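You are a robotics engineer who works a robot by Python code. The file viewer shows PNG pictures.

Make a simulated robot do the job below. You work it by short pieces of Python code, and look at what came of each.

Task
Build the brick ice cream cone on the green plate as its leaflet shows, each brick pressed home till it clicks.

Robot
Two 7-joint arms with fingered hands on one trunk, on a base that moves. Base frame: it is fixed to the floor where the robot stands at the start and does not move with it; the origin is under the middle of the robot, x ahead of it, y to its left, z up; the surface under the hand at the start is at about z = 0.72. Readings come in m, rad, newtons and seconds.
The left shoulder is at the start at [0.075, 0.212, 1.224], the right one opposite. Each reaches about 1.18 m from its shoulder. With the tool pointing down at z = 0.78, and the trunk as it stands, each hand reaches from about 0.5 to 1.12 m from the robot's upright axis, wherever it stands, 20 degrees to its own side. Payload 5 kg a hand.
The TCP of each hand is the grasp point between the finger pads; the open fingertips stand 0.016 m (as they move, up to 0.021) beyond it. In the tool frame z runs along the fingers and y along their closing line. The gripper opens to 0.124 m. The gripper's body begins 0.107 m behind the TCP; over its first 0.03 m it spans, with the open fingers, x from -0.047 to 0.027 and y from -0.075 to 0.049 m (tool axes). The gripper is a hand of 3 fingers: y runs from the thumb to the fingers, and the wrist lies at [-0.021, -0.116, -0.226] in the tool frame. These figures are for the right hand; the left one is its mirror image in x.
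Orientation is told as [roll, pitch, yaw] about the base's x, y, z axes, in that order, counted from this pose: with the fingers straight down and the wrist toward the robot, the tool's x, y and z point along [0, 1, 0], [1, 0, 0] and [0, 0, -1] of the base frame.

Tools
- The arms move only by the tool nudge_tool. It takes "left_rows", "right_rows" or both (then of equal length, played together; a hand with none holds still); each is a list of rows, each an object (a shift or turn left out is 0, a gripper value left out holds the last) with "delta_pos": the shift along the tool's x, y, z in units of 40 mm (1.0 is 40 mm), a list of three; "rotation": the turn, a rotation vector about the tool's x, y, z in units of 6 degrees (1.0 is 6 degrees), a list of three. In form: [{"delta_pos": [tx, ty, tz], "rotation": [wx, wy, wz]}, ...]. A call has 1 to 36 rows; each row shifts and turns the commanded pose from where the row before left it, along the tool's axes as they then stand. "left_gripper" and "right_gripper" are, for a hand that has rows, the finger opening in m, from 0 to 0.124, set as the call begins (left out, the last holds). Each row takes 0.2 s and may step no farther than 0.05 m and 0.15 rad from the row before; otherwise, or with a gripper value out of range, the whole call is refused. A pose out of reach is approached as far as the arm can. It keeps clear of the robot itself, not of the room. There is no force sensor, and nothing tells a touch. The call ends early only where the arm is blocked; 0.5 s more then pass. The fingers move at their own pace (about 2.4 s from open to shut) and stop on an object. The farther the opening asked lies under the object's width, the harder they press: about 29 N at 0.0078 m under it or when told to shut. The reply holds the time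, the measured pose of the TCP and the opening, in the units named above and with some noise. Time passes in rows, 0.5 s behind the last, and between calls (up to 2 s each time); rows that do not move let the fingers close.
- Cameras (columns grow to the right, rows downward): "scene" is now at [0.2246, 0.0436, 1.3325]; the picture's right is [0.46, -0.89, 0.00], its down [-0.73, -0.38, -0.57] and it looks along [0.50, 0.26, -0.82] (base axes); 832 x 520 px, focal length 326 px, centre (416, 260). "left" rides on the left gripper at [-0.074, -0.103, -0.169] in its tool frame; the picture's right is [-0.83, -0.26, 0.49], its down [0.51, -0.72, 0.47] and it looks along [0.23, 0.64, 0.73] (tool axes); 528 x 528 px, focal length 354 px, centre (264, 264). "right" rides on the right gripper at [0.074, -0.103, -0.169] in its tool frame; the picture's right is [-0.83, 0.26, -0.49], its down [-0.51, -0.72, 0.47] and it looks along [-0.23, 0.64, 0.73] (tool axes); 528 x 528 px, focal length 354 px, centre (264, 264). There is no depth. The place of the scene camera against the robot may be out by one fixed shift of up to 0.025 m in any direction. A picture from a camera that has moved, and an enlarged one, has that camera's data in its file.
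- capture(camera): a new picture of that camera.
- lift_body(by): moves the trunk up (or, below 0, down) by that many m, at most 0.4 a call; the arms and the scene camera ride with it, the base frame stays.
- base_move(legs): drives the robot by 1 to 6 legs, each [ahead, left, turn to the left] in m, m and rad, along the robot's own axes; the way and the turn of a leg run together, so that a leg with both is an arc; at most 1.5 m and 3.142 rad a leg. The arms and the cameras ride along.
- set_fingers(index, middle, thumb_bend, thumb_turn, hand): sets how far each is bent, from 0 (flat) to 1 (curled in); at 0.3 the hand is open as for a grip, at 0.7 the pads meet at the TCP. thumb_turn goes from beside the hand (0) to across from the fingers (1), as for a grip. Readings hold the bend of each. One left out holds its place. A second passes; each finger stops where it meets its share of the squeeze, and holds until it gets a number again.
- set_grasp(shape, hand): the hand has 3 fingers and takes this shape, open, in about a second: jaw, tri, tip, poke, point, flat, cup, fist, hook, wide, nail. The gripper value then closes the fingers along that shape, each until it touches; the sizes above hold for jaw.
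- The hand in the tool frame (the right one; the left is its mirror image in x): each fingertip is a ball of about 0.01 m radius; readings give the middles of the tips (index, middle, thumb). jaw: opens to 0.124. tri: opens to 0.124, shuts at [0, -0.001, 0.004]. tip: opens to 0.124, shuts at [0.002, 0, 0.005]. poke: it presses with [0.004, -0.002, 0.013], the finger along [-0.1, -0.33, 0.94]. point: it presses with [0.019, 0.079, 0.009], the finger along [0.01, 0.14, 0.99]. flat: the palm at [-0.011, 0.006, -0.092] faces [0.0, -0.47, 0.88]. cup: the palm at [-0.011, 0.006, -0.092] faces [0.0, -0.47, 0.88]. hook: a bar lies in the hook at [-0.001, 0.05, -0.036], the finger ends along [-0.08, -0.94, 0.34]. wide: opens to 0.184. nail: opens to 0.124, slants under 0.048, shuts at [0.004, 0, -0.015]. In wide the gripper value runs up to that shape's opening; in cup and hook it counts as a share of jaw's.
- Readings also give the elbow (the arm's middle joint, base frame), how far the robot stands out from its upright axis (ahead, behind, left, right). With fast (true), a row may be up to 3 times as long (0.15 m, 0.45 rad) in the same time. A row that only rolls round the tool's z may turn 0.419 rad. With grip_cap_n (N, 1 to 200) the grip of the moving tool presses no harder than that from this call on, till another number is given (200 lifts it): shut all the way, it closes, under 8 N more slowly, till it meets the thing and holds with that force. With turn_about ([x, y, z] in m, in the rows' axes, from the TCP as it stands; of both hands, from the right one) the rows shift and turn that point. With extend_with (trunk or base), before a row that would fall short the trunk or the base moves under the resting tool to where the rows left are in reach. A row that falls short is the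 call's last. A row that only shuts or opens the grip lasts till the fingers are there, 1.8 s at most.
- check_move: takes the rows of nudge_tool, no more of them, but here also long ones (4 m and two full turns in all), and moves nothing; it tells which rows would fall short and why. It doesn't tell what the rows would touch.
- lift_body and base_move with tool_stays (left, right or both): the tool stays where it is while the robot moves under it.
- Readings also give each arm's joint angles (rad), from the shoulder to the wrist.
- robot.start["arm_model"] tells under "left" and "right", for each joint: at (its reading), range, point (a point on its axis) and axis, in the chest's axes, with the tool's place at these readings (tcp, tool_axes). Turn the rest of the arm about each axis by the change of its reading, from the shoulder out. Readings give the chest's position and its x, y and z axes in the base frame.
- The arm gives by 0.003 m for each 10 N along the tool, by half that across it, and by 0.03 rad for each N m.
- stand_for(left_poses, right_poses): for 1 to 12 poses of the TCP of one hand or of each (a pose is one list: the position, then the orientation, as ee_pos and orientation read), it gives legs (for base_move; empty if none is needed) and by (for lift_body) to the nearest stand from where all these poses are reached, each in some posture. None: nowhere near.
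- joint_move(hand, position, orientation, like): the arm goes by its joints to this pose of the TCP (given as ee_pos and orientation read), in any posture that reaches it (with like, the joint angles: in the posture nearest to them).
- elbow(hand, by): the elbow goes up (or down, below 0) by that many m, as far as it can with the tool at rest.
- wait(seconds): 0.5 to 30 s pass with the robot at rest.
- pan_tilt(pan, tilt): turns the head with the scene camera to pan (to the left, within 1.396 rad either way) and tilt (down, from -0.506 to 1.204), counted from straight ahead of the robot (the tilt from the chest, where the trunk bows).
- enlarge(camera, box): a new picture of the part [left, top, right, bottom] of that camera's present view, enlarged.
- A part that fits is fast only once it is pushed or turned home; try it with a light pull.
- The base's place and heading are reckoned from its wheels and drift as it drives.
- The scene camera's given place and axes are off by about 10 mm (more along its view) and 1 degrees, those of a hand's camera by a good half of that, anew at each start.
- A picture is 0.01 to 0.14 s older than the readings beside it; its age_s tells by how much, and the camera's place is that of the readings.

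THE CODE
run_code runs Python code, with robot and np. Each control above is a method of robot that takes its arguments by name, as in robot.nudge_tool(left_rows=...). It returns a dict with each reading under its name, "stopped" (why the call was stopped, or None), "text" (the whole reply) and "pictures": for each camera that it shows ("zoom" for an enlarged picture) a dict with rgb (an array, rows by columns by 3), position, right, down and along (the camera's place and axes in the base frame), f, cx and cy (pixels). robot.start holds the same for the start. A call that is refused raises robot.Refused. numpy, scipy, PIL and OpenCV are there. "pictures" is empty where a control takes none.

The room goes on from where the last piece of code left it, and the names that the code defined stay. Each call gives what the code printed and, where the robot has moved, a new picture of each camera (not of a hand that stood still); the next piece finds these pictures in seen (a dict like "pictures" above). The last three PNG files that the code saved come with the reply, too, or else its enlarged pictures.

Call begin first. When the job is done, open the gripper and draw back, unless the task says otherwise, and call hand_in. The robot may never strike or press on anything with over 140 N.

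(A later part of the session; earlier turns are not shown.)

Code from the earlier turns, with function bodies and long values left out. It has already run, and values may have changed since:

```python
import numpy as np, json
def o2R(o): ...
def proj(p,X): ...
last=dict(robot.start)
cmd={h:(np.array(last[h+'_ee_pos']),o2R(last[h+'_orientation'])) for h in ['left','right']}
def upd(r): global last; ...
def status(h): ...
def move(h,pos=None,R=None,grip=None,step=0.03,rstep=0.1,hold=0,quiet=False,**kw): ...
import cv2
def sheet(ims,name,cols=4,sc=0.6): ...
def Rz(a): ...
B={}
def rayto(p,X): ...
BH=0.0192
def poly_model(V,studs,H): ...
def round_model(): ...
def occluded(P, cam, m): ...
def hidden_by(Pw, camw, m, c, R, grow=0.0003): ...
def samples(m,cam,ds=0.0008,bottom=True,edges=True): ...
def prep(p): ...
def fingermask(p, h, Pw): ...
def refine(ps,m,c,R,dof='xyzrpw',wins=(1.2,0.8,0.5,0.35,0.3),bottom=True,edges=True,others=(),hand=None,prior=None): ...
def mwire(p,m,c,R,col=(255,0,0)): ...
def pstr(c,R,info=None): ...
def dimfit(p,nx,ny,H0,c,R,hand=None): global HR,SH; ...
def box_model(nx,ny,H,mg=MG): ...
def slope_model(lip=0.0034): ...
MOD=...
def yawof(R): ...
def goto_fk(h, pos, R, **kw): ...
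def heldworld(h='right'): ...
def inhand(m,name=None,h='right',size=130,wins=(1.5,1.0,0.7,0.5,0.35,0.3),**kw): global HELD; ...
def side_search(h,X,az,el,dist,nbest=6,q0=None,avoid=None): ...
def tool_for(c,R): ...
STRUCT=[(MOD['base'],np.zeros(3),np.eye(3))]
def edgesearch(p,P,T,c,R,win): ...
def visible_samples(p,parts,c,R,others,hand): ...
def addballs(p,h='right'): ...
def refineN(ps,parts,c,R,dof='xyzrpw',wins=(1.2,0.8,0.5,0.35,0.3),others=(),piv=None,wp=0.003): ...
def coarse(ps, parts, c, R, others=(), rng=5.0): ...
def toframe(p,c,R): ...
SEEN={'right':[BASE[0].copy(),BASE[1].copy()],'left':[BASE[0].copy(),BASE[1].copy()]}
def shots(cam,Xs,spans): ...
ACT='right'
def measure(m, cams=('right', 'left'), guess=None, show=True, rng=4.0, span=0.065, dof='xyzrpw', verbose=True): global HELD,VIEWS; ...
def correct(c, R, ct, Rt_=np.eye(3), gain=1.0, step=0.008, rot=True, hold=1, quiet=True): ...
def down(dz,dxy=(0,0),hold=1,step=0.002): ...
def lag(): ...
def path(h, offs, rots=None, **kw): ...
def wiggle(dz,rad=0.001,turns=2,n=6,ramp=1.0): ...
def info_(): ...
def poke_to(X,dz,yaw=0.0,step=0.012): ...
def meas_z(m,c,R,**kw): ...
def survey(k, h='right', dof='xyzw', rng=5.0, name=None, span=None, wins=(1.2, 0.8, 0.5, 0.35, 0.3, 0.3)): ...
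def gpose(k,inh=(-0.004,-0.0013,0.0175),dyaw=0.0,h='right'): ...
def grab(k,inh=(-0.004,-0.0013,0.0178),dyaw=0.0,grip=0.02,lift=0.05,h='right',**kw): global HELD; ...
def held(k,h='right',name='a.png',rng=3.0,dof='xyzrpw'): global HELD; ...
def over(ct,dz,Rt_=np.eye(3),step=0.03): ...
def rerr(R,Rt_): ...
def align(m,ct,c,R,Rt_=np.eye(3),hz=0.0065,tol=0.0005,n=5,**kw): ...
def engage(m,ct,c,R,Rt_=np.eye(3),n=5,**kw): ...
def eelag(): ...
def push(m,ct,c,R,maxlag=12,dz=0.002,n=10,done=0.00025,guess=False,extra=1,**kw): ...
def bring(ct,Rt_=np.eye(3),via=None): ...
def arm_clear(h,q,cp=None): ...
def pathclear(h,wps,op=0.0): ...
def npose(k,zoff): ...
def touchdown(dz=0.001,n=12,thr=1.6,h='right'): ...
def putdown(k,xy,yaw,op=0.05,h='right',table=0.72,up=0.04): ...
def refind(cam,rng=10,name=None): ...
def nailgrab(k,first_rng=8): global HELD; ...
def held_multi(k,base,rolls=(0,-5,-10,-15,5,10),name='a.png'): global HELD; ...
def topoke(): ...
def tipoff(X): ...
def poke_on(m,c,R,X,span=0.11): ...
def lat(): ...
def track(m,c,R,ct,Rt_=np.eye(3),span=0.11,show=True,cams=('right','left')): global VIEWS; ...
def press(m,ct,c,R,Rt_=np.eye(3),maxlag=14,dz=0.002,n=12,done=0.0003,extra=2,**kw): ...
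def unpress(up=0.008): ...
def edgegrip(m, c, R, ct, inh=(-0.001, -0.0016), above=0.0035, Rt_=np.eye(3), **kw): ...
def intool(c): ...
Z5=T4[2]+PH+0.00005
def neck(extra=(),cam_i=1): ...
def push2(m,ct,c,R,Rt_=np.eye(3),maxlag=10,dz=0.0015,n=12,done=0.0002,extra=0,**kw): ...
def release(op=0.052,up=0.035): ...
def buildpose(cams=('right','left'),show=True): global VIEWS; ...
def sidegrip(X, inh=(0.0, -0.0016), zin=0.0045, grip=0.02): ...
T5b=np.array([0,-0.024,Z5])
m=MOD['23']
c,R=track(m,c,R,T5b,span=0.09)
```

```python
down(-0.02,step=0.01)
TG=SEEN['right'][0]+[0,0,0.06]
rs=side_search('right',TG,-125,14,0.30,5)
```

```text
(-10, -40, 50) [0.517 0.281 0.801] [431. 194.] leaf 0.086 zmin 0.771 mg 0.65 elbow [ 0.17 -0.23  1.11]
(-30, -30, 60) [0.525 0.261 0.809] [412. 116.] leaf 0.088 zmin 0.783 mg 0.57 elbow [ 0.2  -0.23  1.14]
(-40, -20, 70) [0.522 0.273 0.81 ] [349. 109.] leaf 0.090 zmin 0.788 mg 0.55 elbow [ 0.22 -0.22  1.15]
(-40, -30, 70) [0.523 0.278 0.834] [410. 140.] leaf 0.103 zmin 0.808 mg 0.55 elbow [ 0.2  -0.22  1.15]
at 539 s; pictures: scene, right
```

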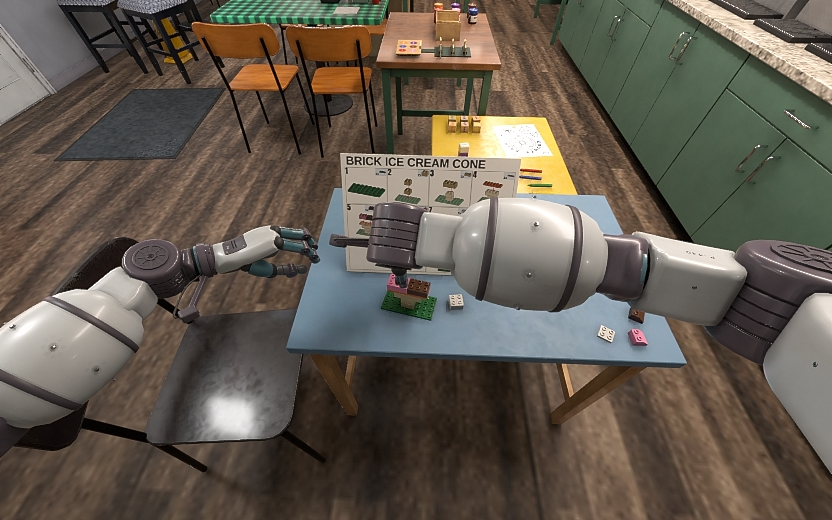

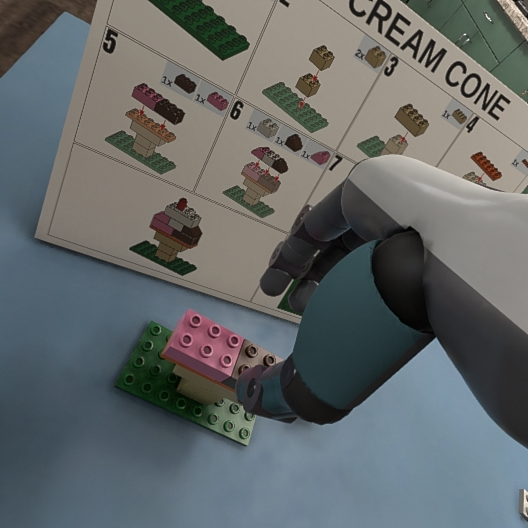

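```python
RIGHTVIEW=(np.array([0.517,0.275,0.81]),o2R(np.radians([-10,-40,50])))
SEEN_top=[SEEN['right'][0].copy(),SEEN['right'][1].copy()]
move('right',[0.48,0.27,0.88],[0,-10,20],quiet=True); move('right',*RIGHTVIEW,step=0.015,rstep=0.07,hold=1)
refind('right',rng=8)
def upright(p,X,half=0.05,res=0.0001):
    # re-sample the picture on a plane through X facing the camera, vertical up
    d=X-p['position']; d/=np.linalg.norm(d); r_=np.cross(d,[0,0,1]); r_/=np.linalg.norm(r_); dn=np.cross(d,r_)
    t=np.arange(-half,half,res); W=X+t[None,:,None]*r_+t[:,None,None]*dn; uv=proj(p,W).astype('float32')-0.5
    return cv2.remap(np.asarray(p['rgb']).astype('uint8'),uv[...,0],uv[...,1],cv2.INTER_CUBIC)
def inspect(cam,zs,name,gain=1.5,span=0.10):
    c0,Rb=SEEN[cam]; ims=[]
    for z in zs:
        X=c0+Rb@np.array(z if np.ndim(z) else [0,0,z]); p=shots(cam,[X],[span])[0]; ims.append(np.clip(upright(p,X,span*0.45,span*0.9/700)[:700,:700]*gain,0,255))
    sheet(ims,name,len(ims),1)
inspect('right',[0.028,0.07],'a.png',span=0.085); inspect('left',[0.028,0.07],'b.png')
```

```text
right t=544.0 pos [0.5162 0.2728 0.8118] ori(deg) [-10.26 -40.11  50.13] open 0.0507 | err mm [-0.8 -2.2  1.8] deg [-0.04 -0.22 -0.03] stopped None
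right c [479.92 447.06 717.81] rpy [ 0.09  0.02 -4.41] inl 1783/3805 rms 0.078 sd [0.04 0.05 0.02 0.   0.01 0.01]
at 544 s; pictures: scene, right, a.png, b.png
```

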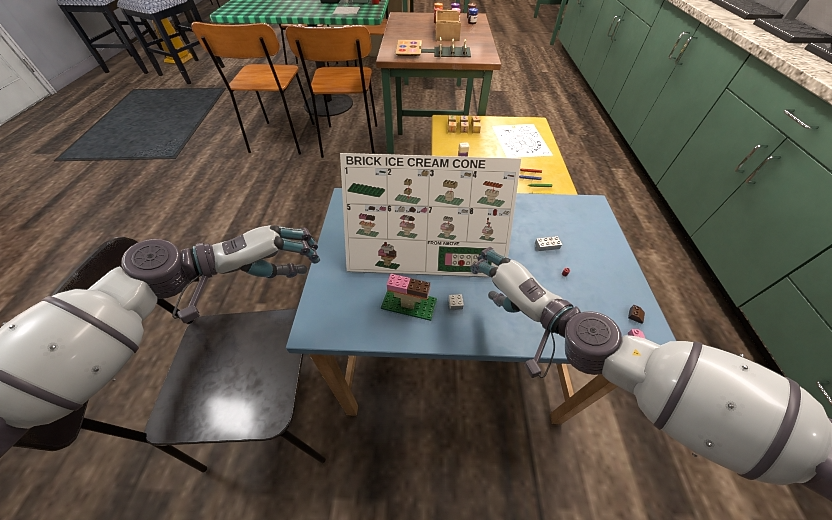

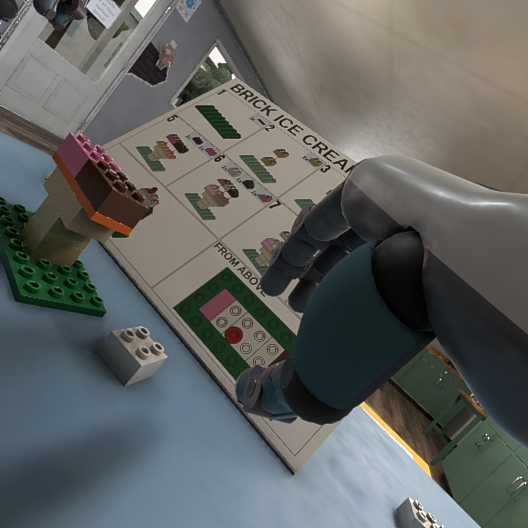

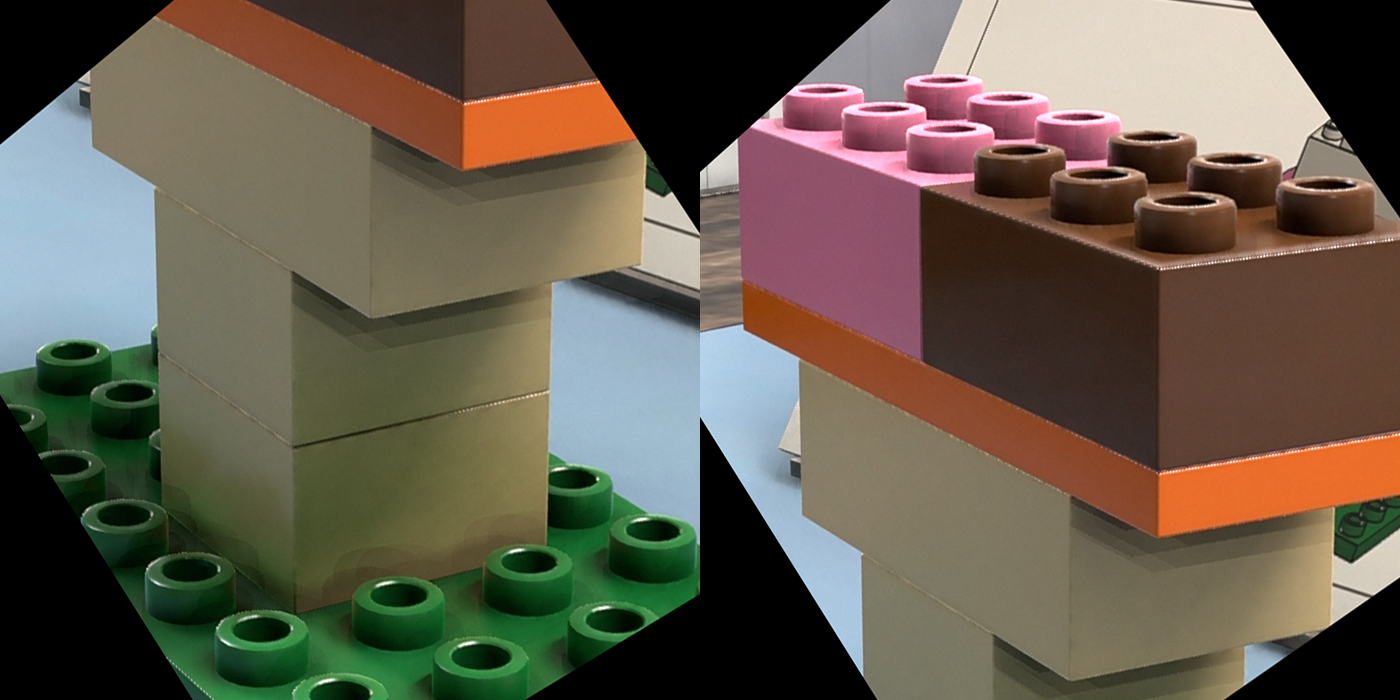

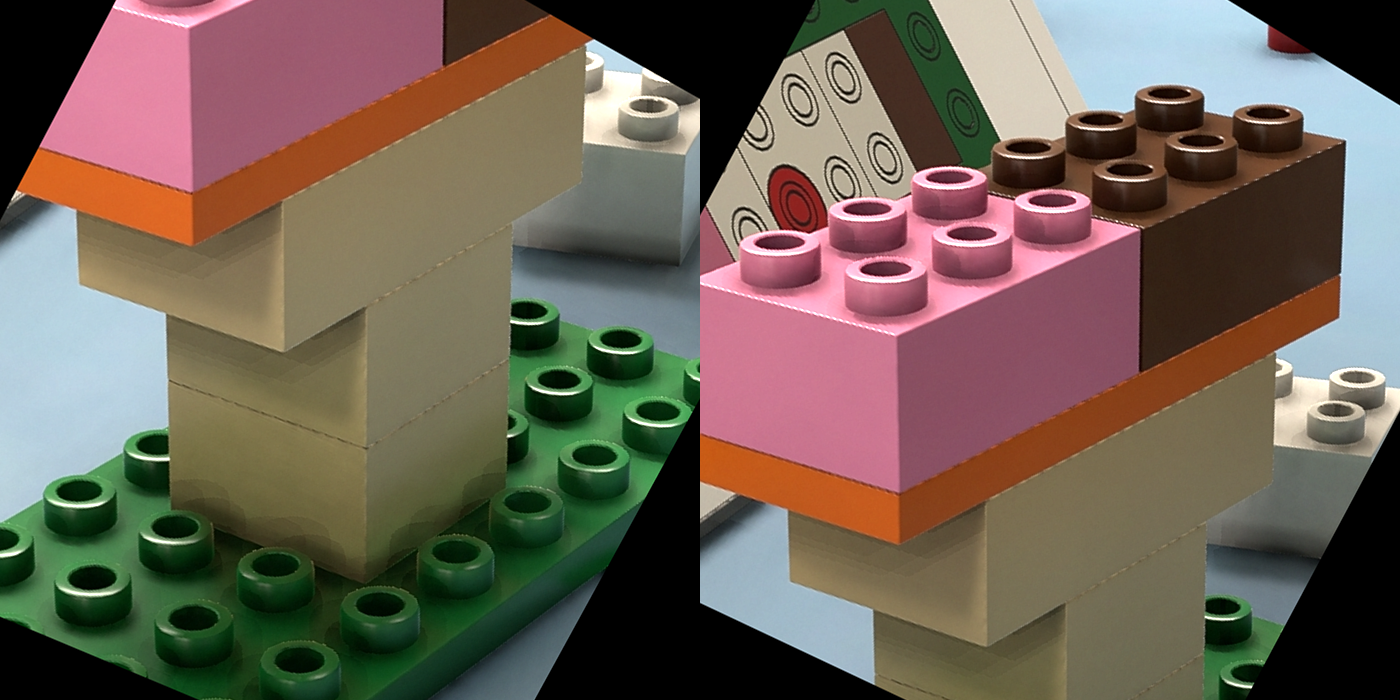

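```python
NAMES=['base','tanA','tanB','tan24','orange','pink23','brown23']
def audit(extra_views=(),cams=('right','left')):
    views=list(extra_views)
    for cam in cams:
        c0,Rb=SEEN[cam]; top=STRUCT[-1][1][2]+0.02
        Xs=[[0,y,0.006] for y in(-0.03,0.03)]+[[0,0,0.04]]+[[0,y,z] for y in(-0.025,0.025) for z in np.arange(0.075,top,0.045)]
        ps=shots(cam,[c0+Rb@np.array(X) for X in Xs],[0.085]*len(Xs))
        c1,R1,info=refineN(ps,STRUCT,c0,Rb,wins=(0.8,0.5,0.35,0.3)); SEEN[cam]=[c1,R1]; views+=[toframe(p,c1,R1) for p in ps]
    out=[]
    for i,(m_,ci,Ri) in enumerate(STRUCT):
        c,R,info=refineN(views,[(m_,np.zeros(3),np.eye(3))],ci,Ri,'xyzrpw',others=STRUCT[:i]+STRUCT[i+1:],wins=(0.6,0.4,0.3,0.3))
        out.append((c,R)); print('%-8s'%NAMES[i],'d',((c-ci)*1000).round(2),'rot',rerr(R,Ri).round(2),'inl %d/%d'%(info['inl'],info['n']))
    return out
_=audit()
```

```text
base     d [0.02 0.06 0.  ] rot [ 0.01 -0.1   0.02] inl 2145/3132
tanA     d [0.03 0.02 0.1 ] rot [ 0.23 -0.24  0.13] inl 728/981
tanB     d [-0.07 -0.    0.01] rot [ 0.33 -0.2   0.01] inl 760/1002
tan24    d [-0.13 -0.03 -0.11] rot [ 0.05  0.34 -0.19] inl 1152/1477
orange   d [ 0.11 -0.06  0.05] rot [ 0.   -0.16 -0.01] inl 1368/1639
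pink23   d [ 0.07  0.04 -0.08] rot [ 0.   -0.17  0.19] inl 1222/1676
brown23  d [0.35 0.1  0.01] rot [-0.11 -0.89 -0.19] inl 716/1468
at 544 s; pictures: 1419_zoom.png, 1420_zoom.png, 1421_zoom.png
```

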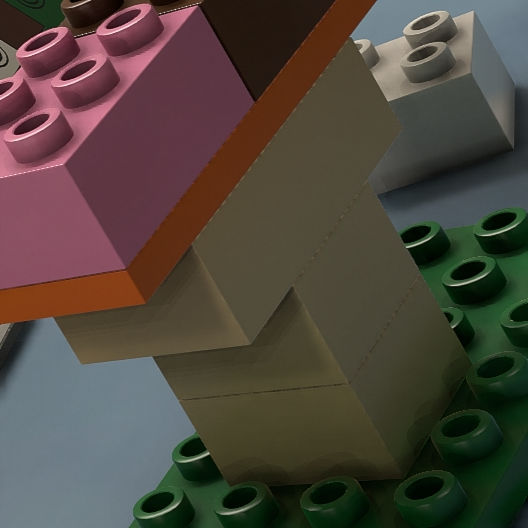

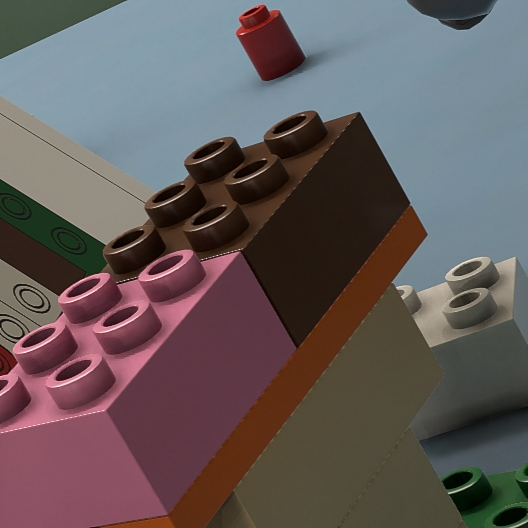

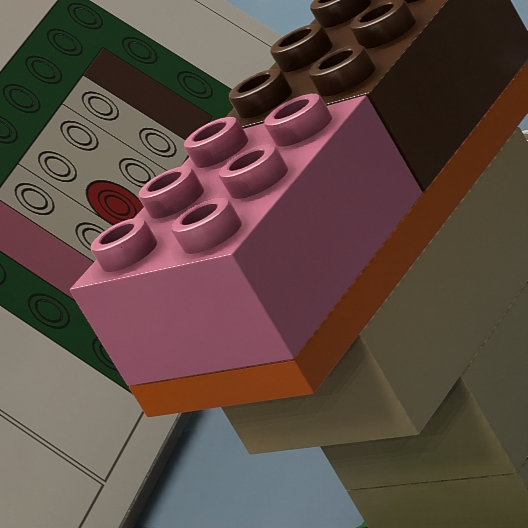

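```python
SEEN['right']=[SEEN_top[0].copy(),SEEN_top[1].copy()]
Z6=Z5+BH+0.00005
B['white22']['pose']=(np.array([0.502,0.333,0.72]),Rz(np.radians(14.7)))
inh=(-0.003,-0.0016,0.0178)
pos,Rt=gpose('white22',inh)
move('right',[0.50,0.27,0.86],[0,-10,25],step=0.02,rstep=0.07,quiet=True); move('right',pos+[0,-0.03,0.09],Rt,step=0.02,quiet=True)
move('right',pos+[0,0,0.035],Rt,step=0.015,hold=1); print(last['right_joint angles'])
survey('white22',rng=8,name='b.png')
grab('white22',inh,lift=0.06)
```

```text
right t=549.0 pos [0.5019 0.3329 0.7752] ori(deg) [ 0.11  0.   14.9 ] open 0.0508 | err mm [-0.9 -3.4  2.4] deg [0.11 0.03 0.2 ] stopped None
[1.588, 0.574, -1.826, 1.864, 0.469, -1.054, 1.419]
white22 c [499.47 331.69 719.92] rpy [ 0.    0.   14.38] inl 249/316 rms 0.070 sd [0.15 0.06 0.24 0.03]
white22 c [499.57 332.56 720.56] rpy [ 0.    0.   14.34] inl 223/340 rms 0.067 sd [0.18 0.07 0.25 0.04]
white22 c [498.   332.69 719.99] rpy [ 0.    0.   14.52] inl 226/330 rms 0.070 sd [0.17 0.06 0.24 0.03]
before closing, in tool [-2.7 -1.1 18.8]
0.0252 [[0.0088, 0.0209, 0.0049], [-0.0159, 0.022, 0.0043], [0.0001, -0.0249, 0.0027]]
in hand c [-2.92 -2.46 18.48] rpy [-1.15 -0.34  0.52] inl 196/266 rms 0.026 sd [0.08 0.02 0.11 0.02 0.02 0.01]
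at 555 s; pictures: scene, right, b.png, a.png
```

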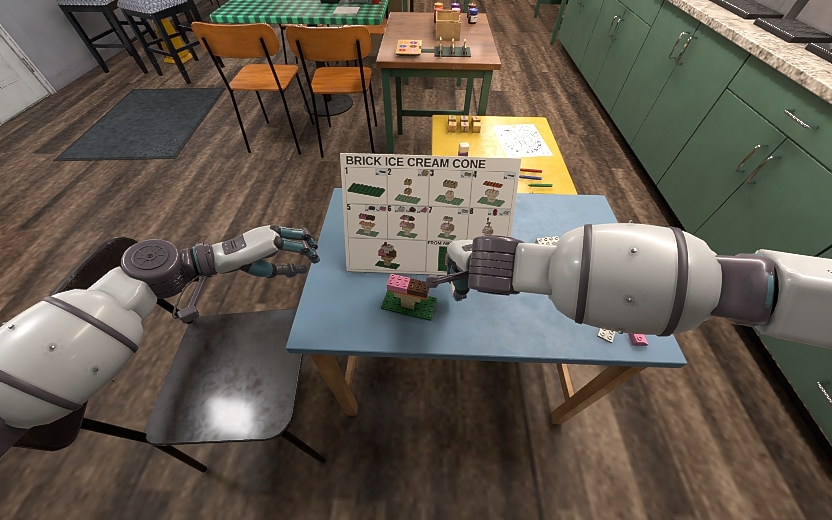

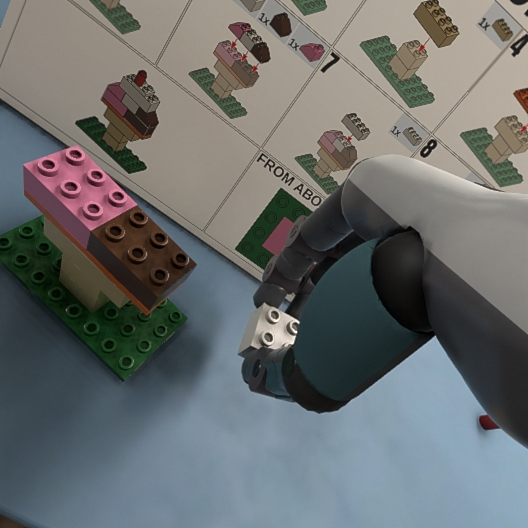

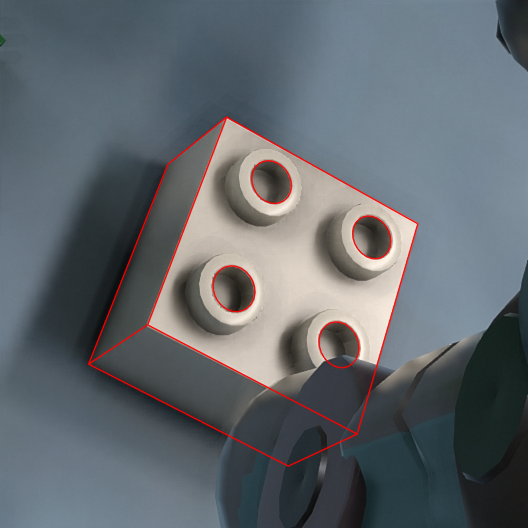

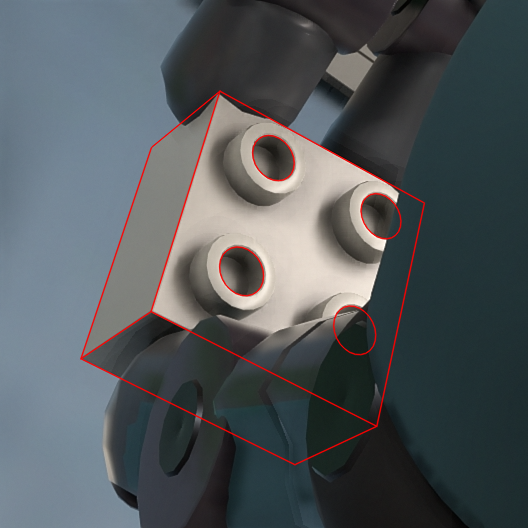

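```python
import inspect as _insp
m=MOD['22']; T6=np.array([0,0,Z6]); print(ACT)
bring(T6); c,R=measure(m,rng=6)
```

```text
right
right t=558.3 pos [0.4821 0.448  0.8467] ori(deg) [ 0.74  0.17 -4.87] open 0.0252 | err mm [-0.6 -3.   2.1] deg [ 0.26 -0.29  0.06] stopped None
  right build c [479.55 446.45 719.95] rpy [-0.41 -0.13 -4.07] inl 1353/2137 rms 0.064 sd [0.03 0.02 0.06 0.   0.   0.  ]
  left build c [477.61 445.02 722.04] rpy [-0.38 -0.12 -3.54] inl 1645/3051 rms 0.072 sd [0.04 0.05 0.03 0.   0.01 0.01]
  piece c [  1.14  -0.69 107.74] rpy [ 0.1   0.14 -0.21] inl 326/521 rms 0.052 sd [0.02 0.02 0.02 0.02 0.02 0.02]
  in hand c [-3.29 -2.06 19.39] rpy [-1.11  0.03  0.51]
at 558 s; pictures: scene, right, a.png
```

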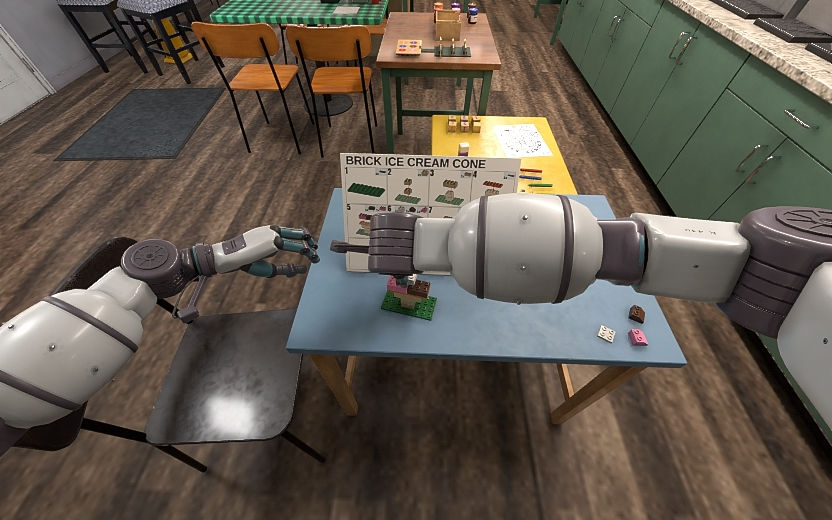

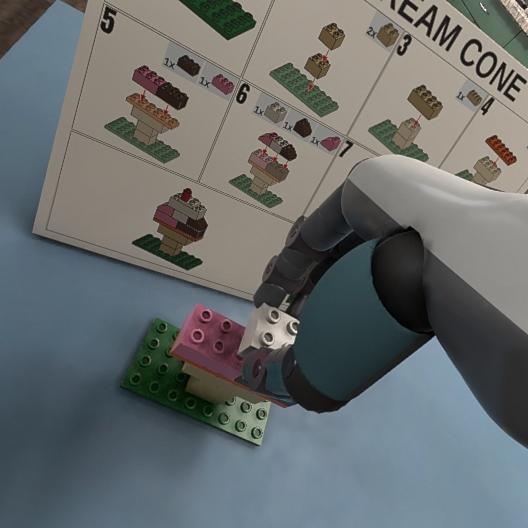

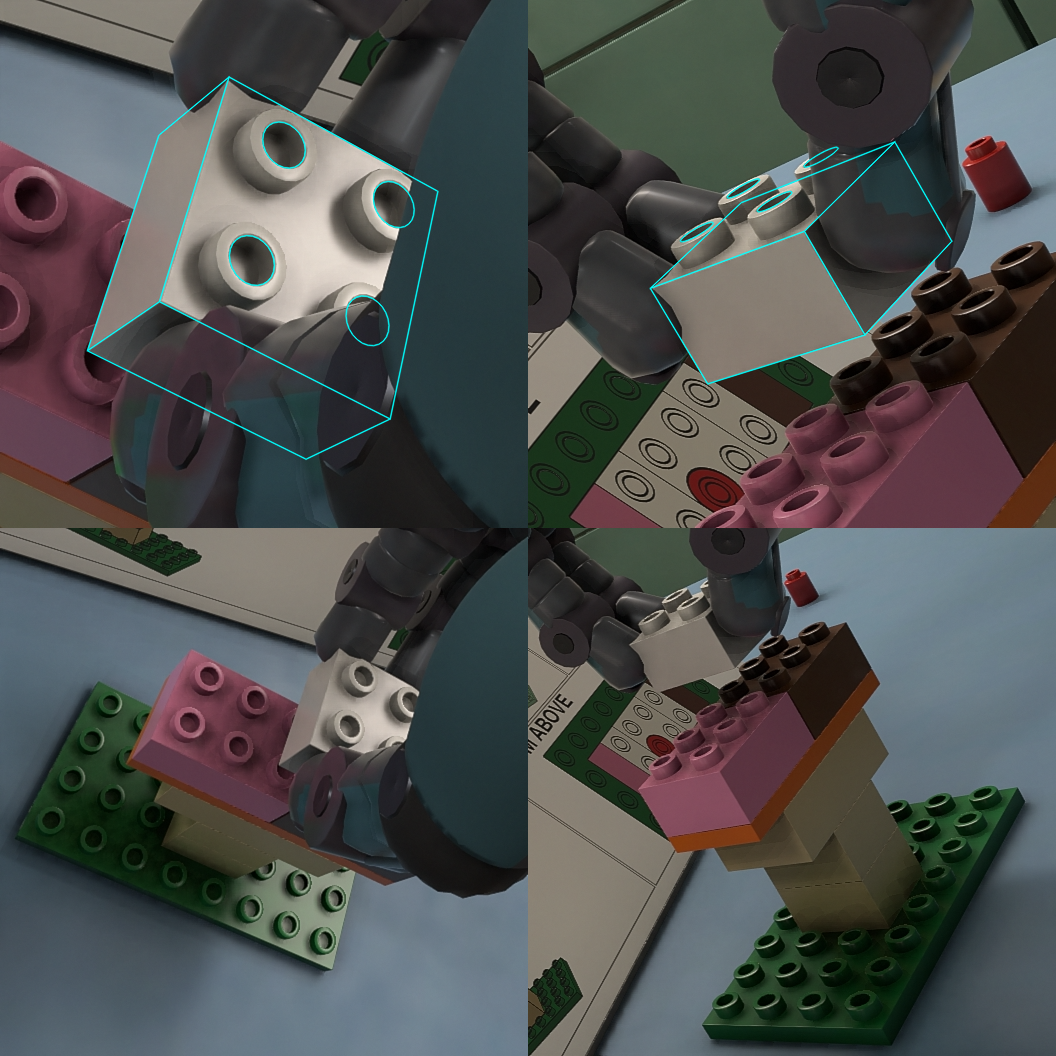

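```python
c,R=align(m,T6,c,R); c,R=engage(m,T6,c,R); print((c-T6)*1000, eelag())
```

```text
piece c [4.600e-01 4.000e-02 9.946e+01] rpy [ 0.13  0.09 -0.22] inl 344/523 rms 0.050 sd [0.02 0.02 0.02 0.02 0.03 0.02]
  piece c [ 0.51  0.12 95.78] rpy [ 0.11  0.23 -0.24] inl 346/522 rms 0.047 sd [0.02 0.02 0.02 0.02 0.03 0.02]
  piece c [-0.19  0.11 96.84] rpy [-0.05  0.14 -0.71] inl 351/519 rms 0.052 sd [0.02 0.02 0.02 0.02 0.03 0.02]
lag [ 0.55 -2.67  3.25]
  piece c [-0.25 -0.1  94.47] rpy [-0.11  0.2  -0.88] inl 342/520 rms 0.048 sd [0.02 0.02 0.02 0.02 0.03 0.02]
lag [ 0.3  -2.75  3.26]
  piece c [-3.000e-01 -4.000e-02  9.456e+01] rpy [-0.09  0.17 -0.83] inl 347/520 rms 0.046 sd [0.02 0.01 0.02 0.02 0.02 0.02]
lag [ 1.15 -2.08  3.47]
  piece c [-0.15 -0.1  93.62] rpy [-0.27  0.18 -0.48] inl 342/517 rms 0.048 sd [0.02 0.02 0.02 0.02 0.03 0.02]
lag [-0.37 -1.59  2.76]
  piece c [-0.17 -0.12 93.38] rpy [-0.2   0.03 -0.46] inl 350/511 rms 0.053 sd [0.02 0.02 0.02 0.02 0.03 0.02]
engaged
[-0.16926099 -0.12266069  3.48238304] 2.5236640243363473
at 563 s; pictures: scene, right, a.png
```

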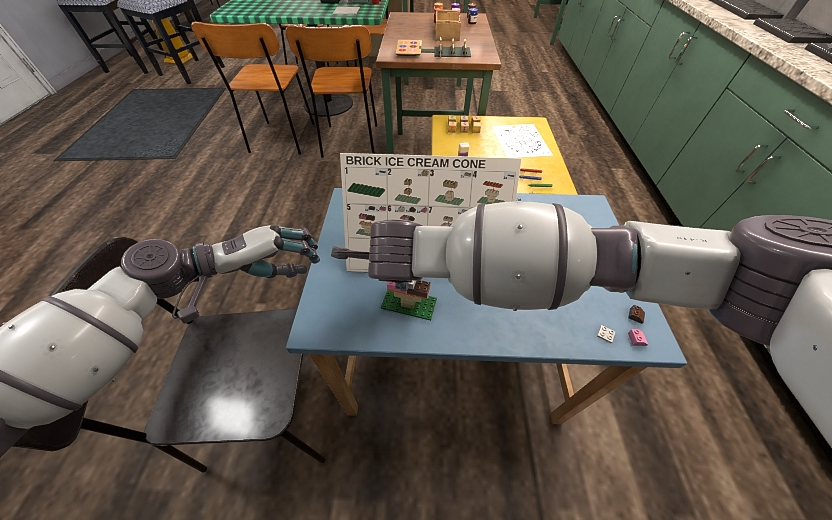

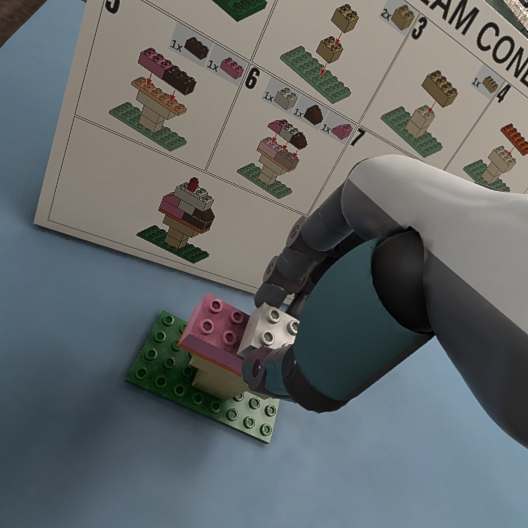

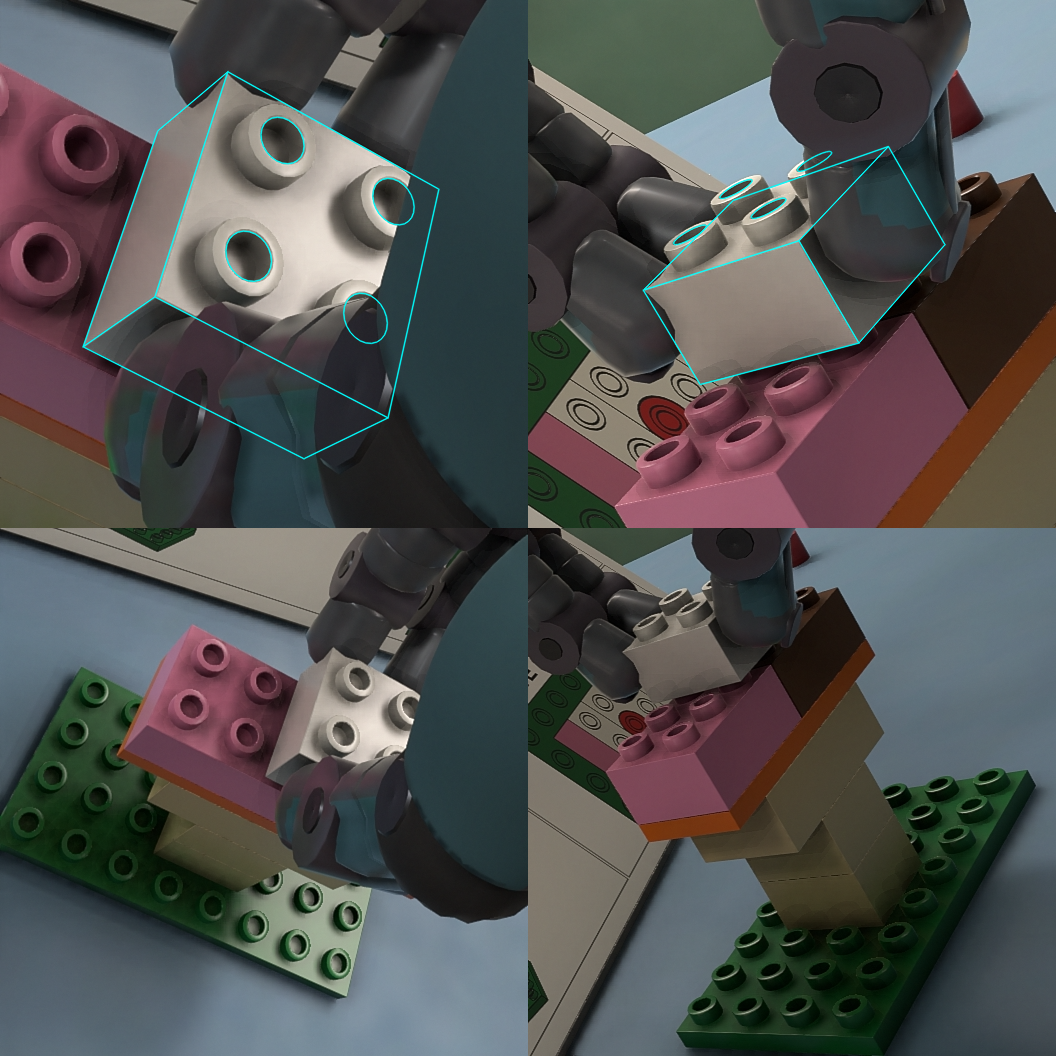

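```python
c,R=push2(m,T6,c,R,maxlag=10,extra=1)
```

```text
d [-0.08 -0.12  3.05] rot [-0.5  -0.02 -0.35] inl 346/507 | build [(1904, [-0.6, -0.0, -4.5]), (1748, [-0.2, -0.3, -4.0])] [479.6 446.2 718.6] | lag [ 0.2 -2.5  3.8]
     neck: tilt [ 0.12 -0.12] dz 0.27 inl 610 1095
     in tool [-3.5 -1.9 19.4]
  d [-0.08 -0.12  2.99] rot [-0.38  0.04 -0.39] inl 336/510 | build [(1863, [-0.5, 0.1, -4.6]), (1766, [-0.2, -0.2, -3.9])] [478.7 445.6 717.6] | lag [ 0.1 -2.7  5.1]
     neck: tilt [ 0.1  -0.08] dz 0.22 inl 595 1102
     in tool [-3.4 -2.  19.1]
  d [-0.12 -0.13  2.77] rot [-0.95  0.1  -0.49] inl 335/500 | build [(1896, [-0.5, -0.0, -4.6]), (1822, [-0.2, -0.2, -3.9])] [479.8 446.5 718.6] | lag [-0.3 -3.2  6.9]
     neck: tilt [ 0.05 -0.11] dz 0.23 inl 589 1112
     in tool [-3.6 -2.1 18.9]
  d [-0.12 -0.12  1.26] rot [-1.13  0.38 -0.29] inl 334/488 | build [(1803, [-0.5, -0.1, -4.6]), (1863, [-0.3, -0.2, -4.0])] [479.9 446.9 718.5] | lag [-0.  -1.9  6.3]
     neck: tilt [ 0.07 -0.08] dz 0.26 inl 628 1117
     in tool [-3.5 -2.1 18.8]
  d [-0.1  -0.14  0.1 ] rot [-0.77  0.17 -0.24] inl 325/486 | build [(1808, [-0.6, -0.1, -4.6]), (1806, [-0.3, -0.2, -4.0])] [479.1 446.3 719.7] | lag [ 0.6 -2.   6.5]
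     neck: tilt [ 0.   -0.01] dz 0.19 inl 591 1127
     in tool [-3.6 -2.4 18.7]
  d [-0.06 -0.15 -0.05] rot [-0.46 -0.02 -0.16] inl 314/494 | build [(1832, [-0.6, -0.1, -4.6]), (1823, [-0.3, -0.2, -3.9])] [479.1 446.4 719.4] | lag [ 0.4 -2.   7.7]
     neck: tilt [-0.03 -0.08] dz 0.20 inl 606 1106
     in tool [-3.6 -2.2 18.7]
  d [-0.07 -0.13 -0.05] rot [-0.42  0.01 -0.18] inl 325/493 | build [(1792, [-0.7, -0.1, -4.6]), (1810, [-0.3, -0.2, -3.9])] [478.4 446.3 718.7] | lag [ 0.4 -2.   9. ]
     neck: tilt [ 0.  -0.1] dz 0.22 inl 614 1079
     in tool [-3.6 -2.2 18.5]
  d [-0.06 -0.14 -0.04] rot [-0.48 -0.01 -0.14] inl 331/491 | build [(1885, [-0.7, -0.1, -4.7]), (1845, [-0.3, -0.2, -4.0])] [479.5 445.9 719.1] | lag [ 0.8 -2.4 10.2]
     neck: tilt [-0.01 -0.11] dz 0.21 inl 628 1126
     in tool [-3.7 -2.2 18.3]
lag limit
at 567 s; pictures: scene, right, a.png
```

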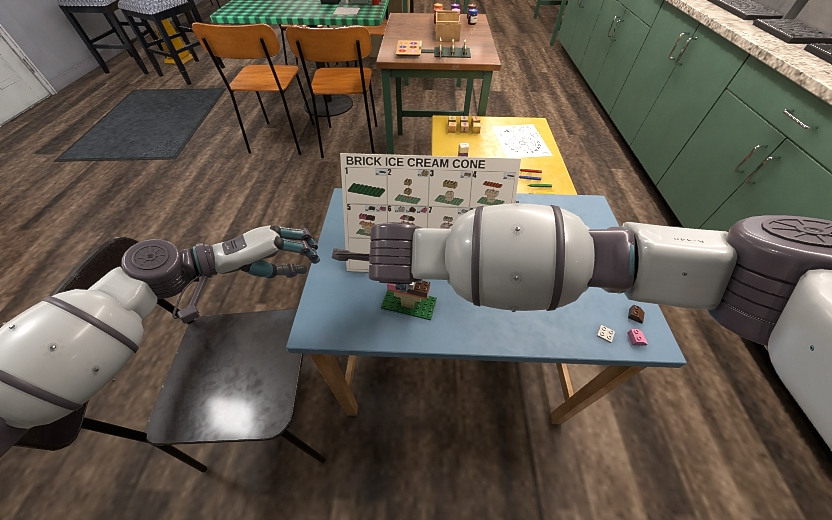

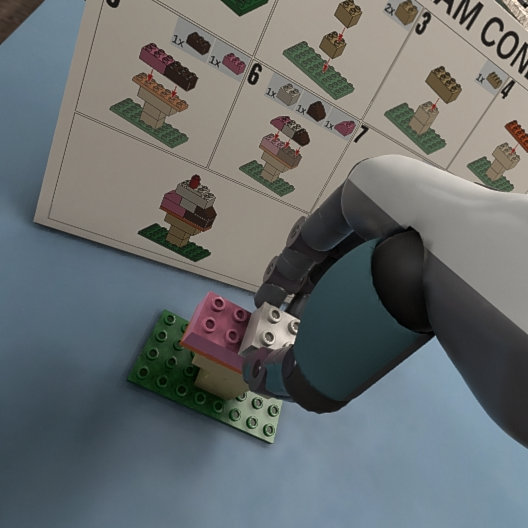

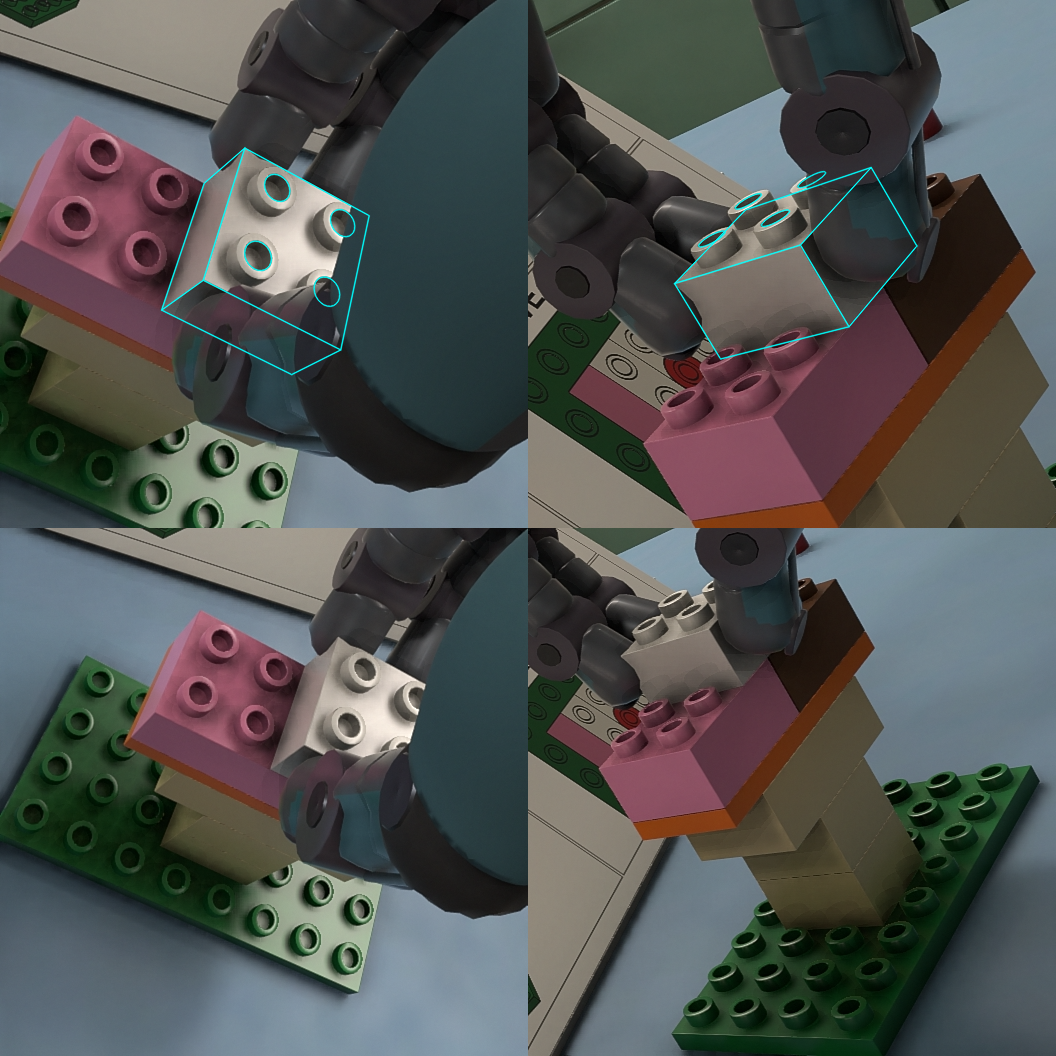

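```python
release(); STRUCT.append((m,T6,np.eye(3))); NAMES.append('white22'); refind('right'); _=audit()
print(MOD['S'].keys(), MOD['S']['V'].round(4))
```

```text
right c [479.11 444.86 718.74] rpy [-0.51 -0.05 -4.62] inl 2409/3821 rms 0.072 sd [0.03 0.02 0.05 0.   0.   0.  ]
base     d [-0.04  0.06  0.05] rot [0.1  0.02 0.05] inl 1429/3084
tanA     d [0.09 0.17 0.22] rot [ 1.37 -0.62  0.49] inl 593/922
tanB     d [-0.11  0.1  -0.11] rot [0.94 0.06 0.34] inl 573/944
tan24    d [-0.07 -0.28 -0.17] rot [-0.02  0.39 -0.19] inl 829/1246
orange   d [ 0.14 -0.07  0.22] rot [ 0.22 -0.79  0.13] inl 991/1414
pink23   d [ 0.08 -0.01 -0.05] rot [ 0.05 -0.21  0.1 ] inl 1293/1969
brown23  d [-0.42 -0.13  0.4 ] rot [-0.65 -0.44 -1.41] inl 306/570
white22  d [-0.01 -0.13 -0.02] rot [-0.54 -0.19 -0.22] inl 899/1330
dict_keys(['E', 'studs', 'H', 'planes', 'V']) [[-0.0158  0.0158  0.    ]
 [-0.0158  0.0158  0.0192]
 [-0.0158  0.      0.0192]
 [-0.0158 -0.0158  0.0034]
 [-0.0158 -0.0158  0.    ]
 [ 0.0158  0.0158  0.    ]
 [ 0.0158  0.0158  0.0192]
 [ 0.0158  0.      0.0192]
 [ 0.0158 -0.0158  0.0034]
 [ 0.0158 -0.0158  0.    ]]
at 573 s; pictures: scene, right, 1531_zoom.png, 1532_zoom.png, 1533_zoom.png
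```

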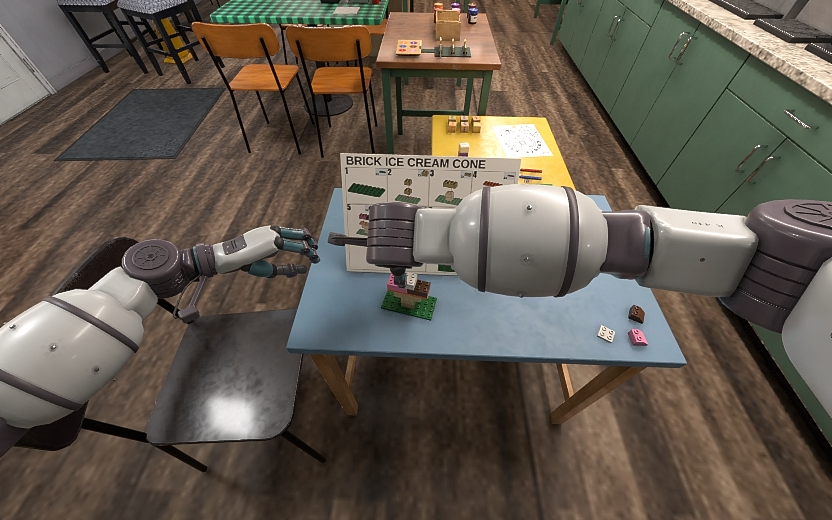

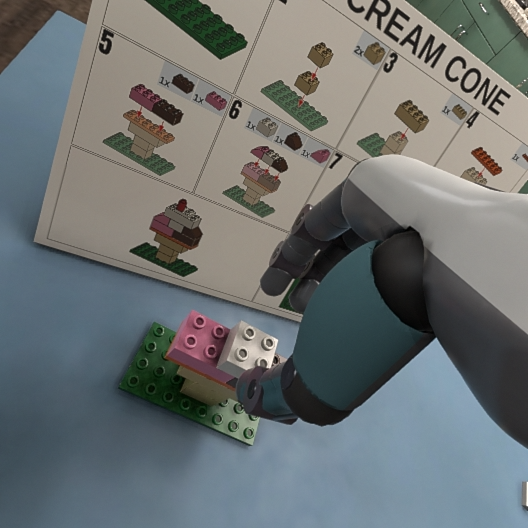

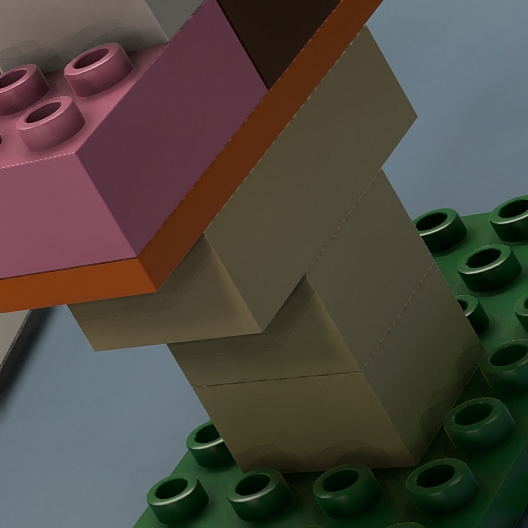

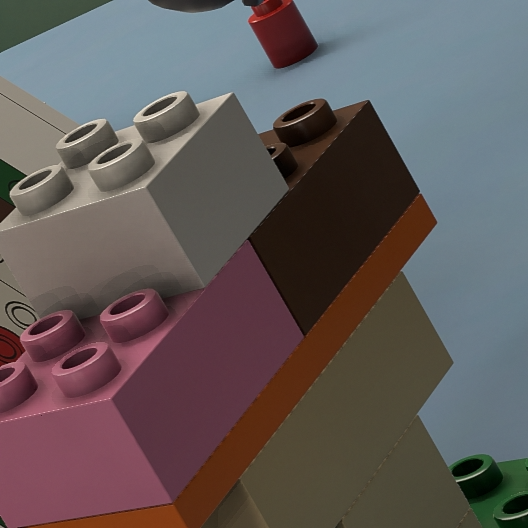

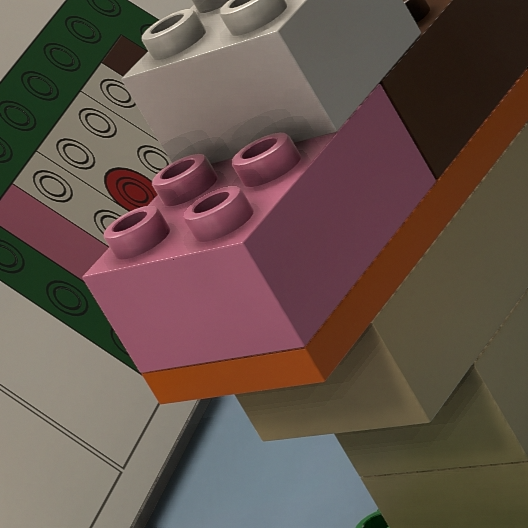

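```python
print(B['brownS']['pose'],B['pinkS']['pose'])
pos,Rt=gpose('brownS'); z=cmd['right'][0][2]+0.015
wps=[(np.r_[cmd['right'][0][:2],z],cmd['right'][1]),(np.array([0.49,0.25,z]),Rt),(np.r_[pos[:2],z],Rt),(np.r_[pos[:2],0.79],Rt)]
pathclear('right',wps,0.052)
for p_,R_ in wps: move('right',p_,R_,quiet=True)
status('right')
r=upd(robot.set_grasp(shape='tip',hand='right')); print(r['text'][:1500])
move('right',grip=0.052,hold=5,quiet=True); print(last['right_fingertips'],last['right_opening'])
survey('brownS',rng=8,name='a.png'); survey('pinkS',rng=8,name='b.png')
```

```text
(array([ 0.5573207 , -0.09855609,  0.718     ]), array([[ 0.94720478,  0.32062922,  0.        ],
       [-0.32062922,  0.94720478, -0.        ],
       [-0.        ,  0.        ,  1.        ]])) (array([ 0.49158599, -0.08837083,  0.718     ]), array([[ 0.9861182 , -0.16604487,  0.        ],
       [ 0.16604487,  0.9861182 ,  0.        ],
       [ 0.        ,  0.        ,  1.        ]]))
[0.482 0.452 0.875] hand 0.107 arm 0.306 ikerr 0.00 mg 0.47
[0.49  0.25  0.875] hand 0.117 arm 0.316 ikerr 0.00 mg 0.45
[ 0.56  -0.095  0.875] hand 0.130 arm 0.323 ikerr 0.00 mg 0.46
[ 0.56  -0.095  0.79 ] hand 0.282 arm 0.360 ikerr 0.00 mg 0.68
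right t=579.2 pos [ 0.5581 -0.0957  0.7921] ori(deg) [  0.52  -0.06 -18.51] open 0.0526 | err mm [-1.7 -0.5  2.1] deg [ 0.47 -0.22  0.19] stopped None
time: 580.1
left_ee_pos: [0.4524, 0.6668, 0.8656]
left_orientation: [0.004, -0.697, -0.874]
left_opening: 0.0209
left_shape: jaw
left_bend: [0.64, 0.64, 0.63, 1.0]
left_fingertips: [[-0.0082, 0.0202, 0.0048], [0.0142, 0.0198, 0.0035], [-0.0002, -0.0215, 0.0048]]
left_joint angles: [0.169, 0.883, 0.017, 1.799, 2.126, -0.723, -1.356]
left_elbow: [-0.1196, 0.9049, 1.0018]
right_ee_pos: [0.5583, -0.0957, 0.7922]
right_orientation: [0.009, -0.001, -0.323]
right_opening: 0.1112
right_shape: tip
right_bend: [0.31, 0.91, 0.34, 0.98]
right_fingertips: [[0.0003, 0.07, 0.0024], [-0.0133, -0.0048, -0.0525], [-0.0001, -0.0718, 0.0021]]
right_joint angles: [1.597, 1.127, -1.77, 1.754, 0.588, -0.873, 1.435]
right_elbow: [0.119, -0.3063, 1.2189]
trunk travel left (down, up): [-0.492, 0.071]
robot x, y, heading: [-0.1543, 0.3261, 0.001]
stands out: [0.795, 0.26, 0.67, 0.713]
chest position: [-0.1201, 0.3237, 1.312]
chest axes: [[0.9359, -0.0035, -0.3521], [0.0037, 1.0, 0.0], [0.3521, -0.0013, 0.936]]
head pan, tilt: [0.202, 0.901]
[[-0.0005, 0.036, 0.0049], [-0.0122, -0.0049, -0.0567], [-0.0001, -0.0365, 0.0039]] 0.0505
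brownS c [ 553.53 -101.12  720.09] rpy [  0.     0.   -18.99] inl 155/281 rms 0.058 sd [0.09 0.11 0.26 0.04]
pinkS c [489.68 -88.78 721.72] rpy [0.   0.   9.45] inl 160/292 rms 0.059 sd [0.03 0.08 0.19 0.04]
at 583 s; pictures: scene, right, a.png, b.png
```

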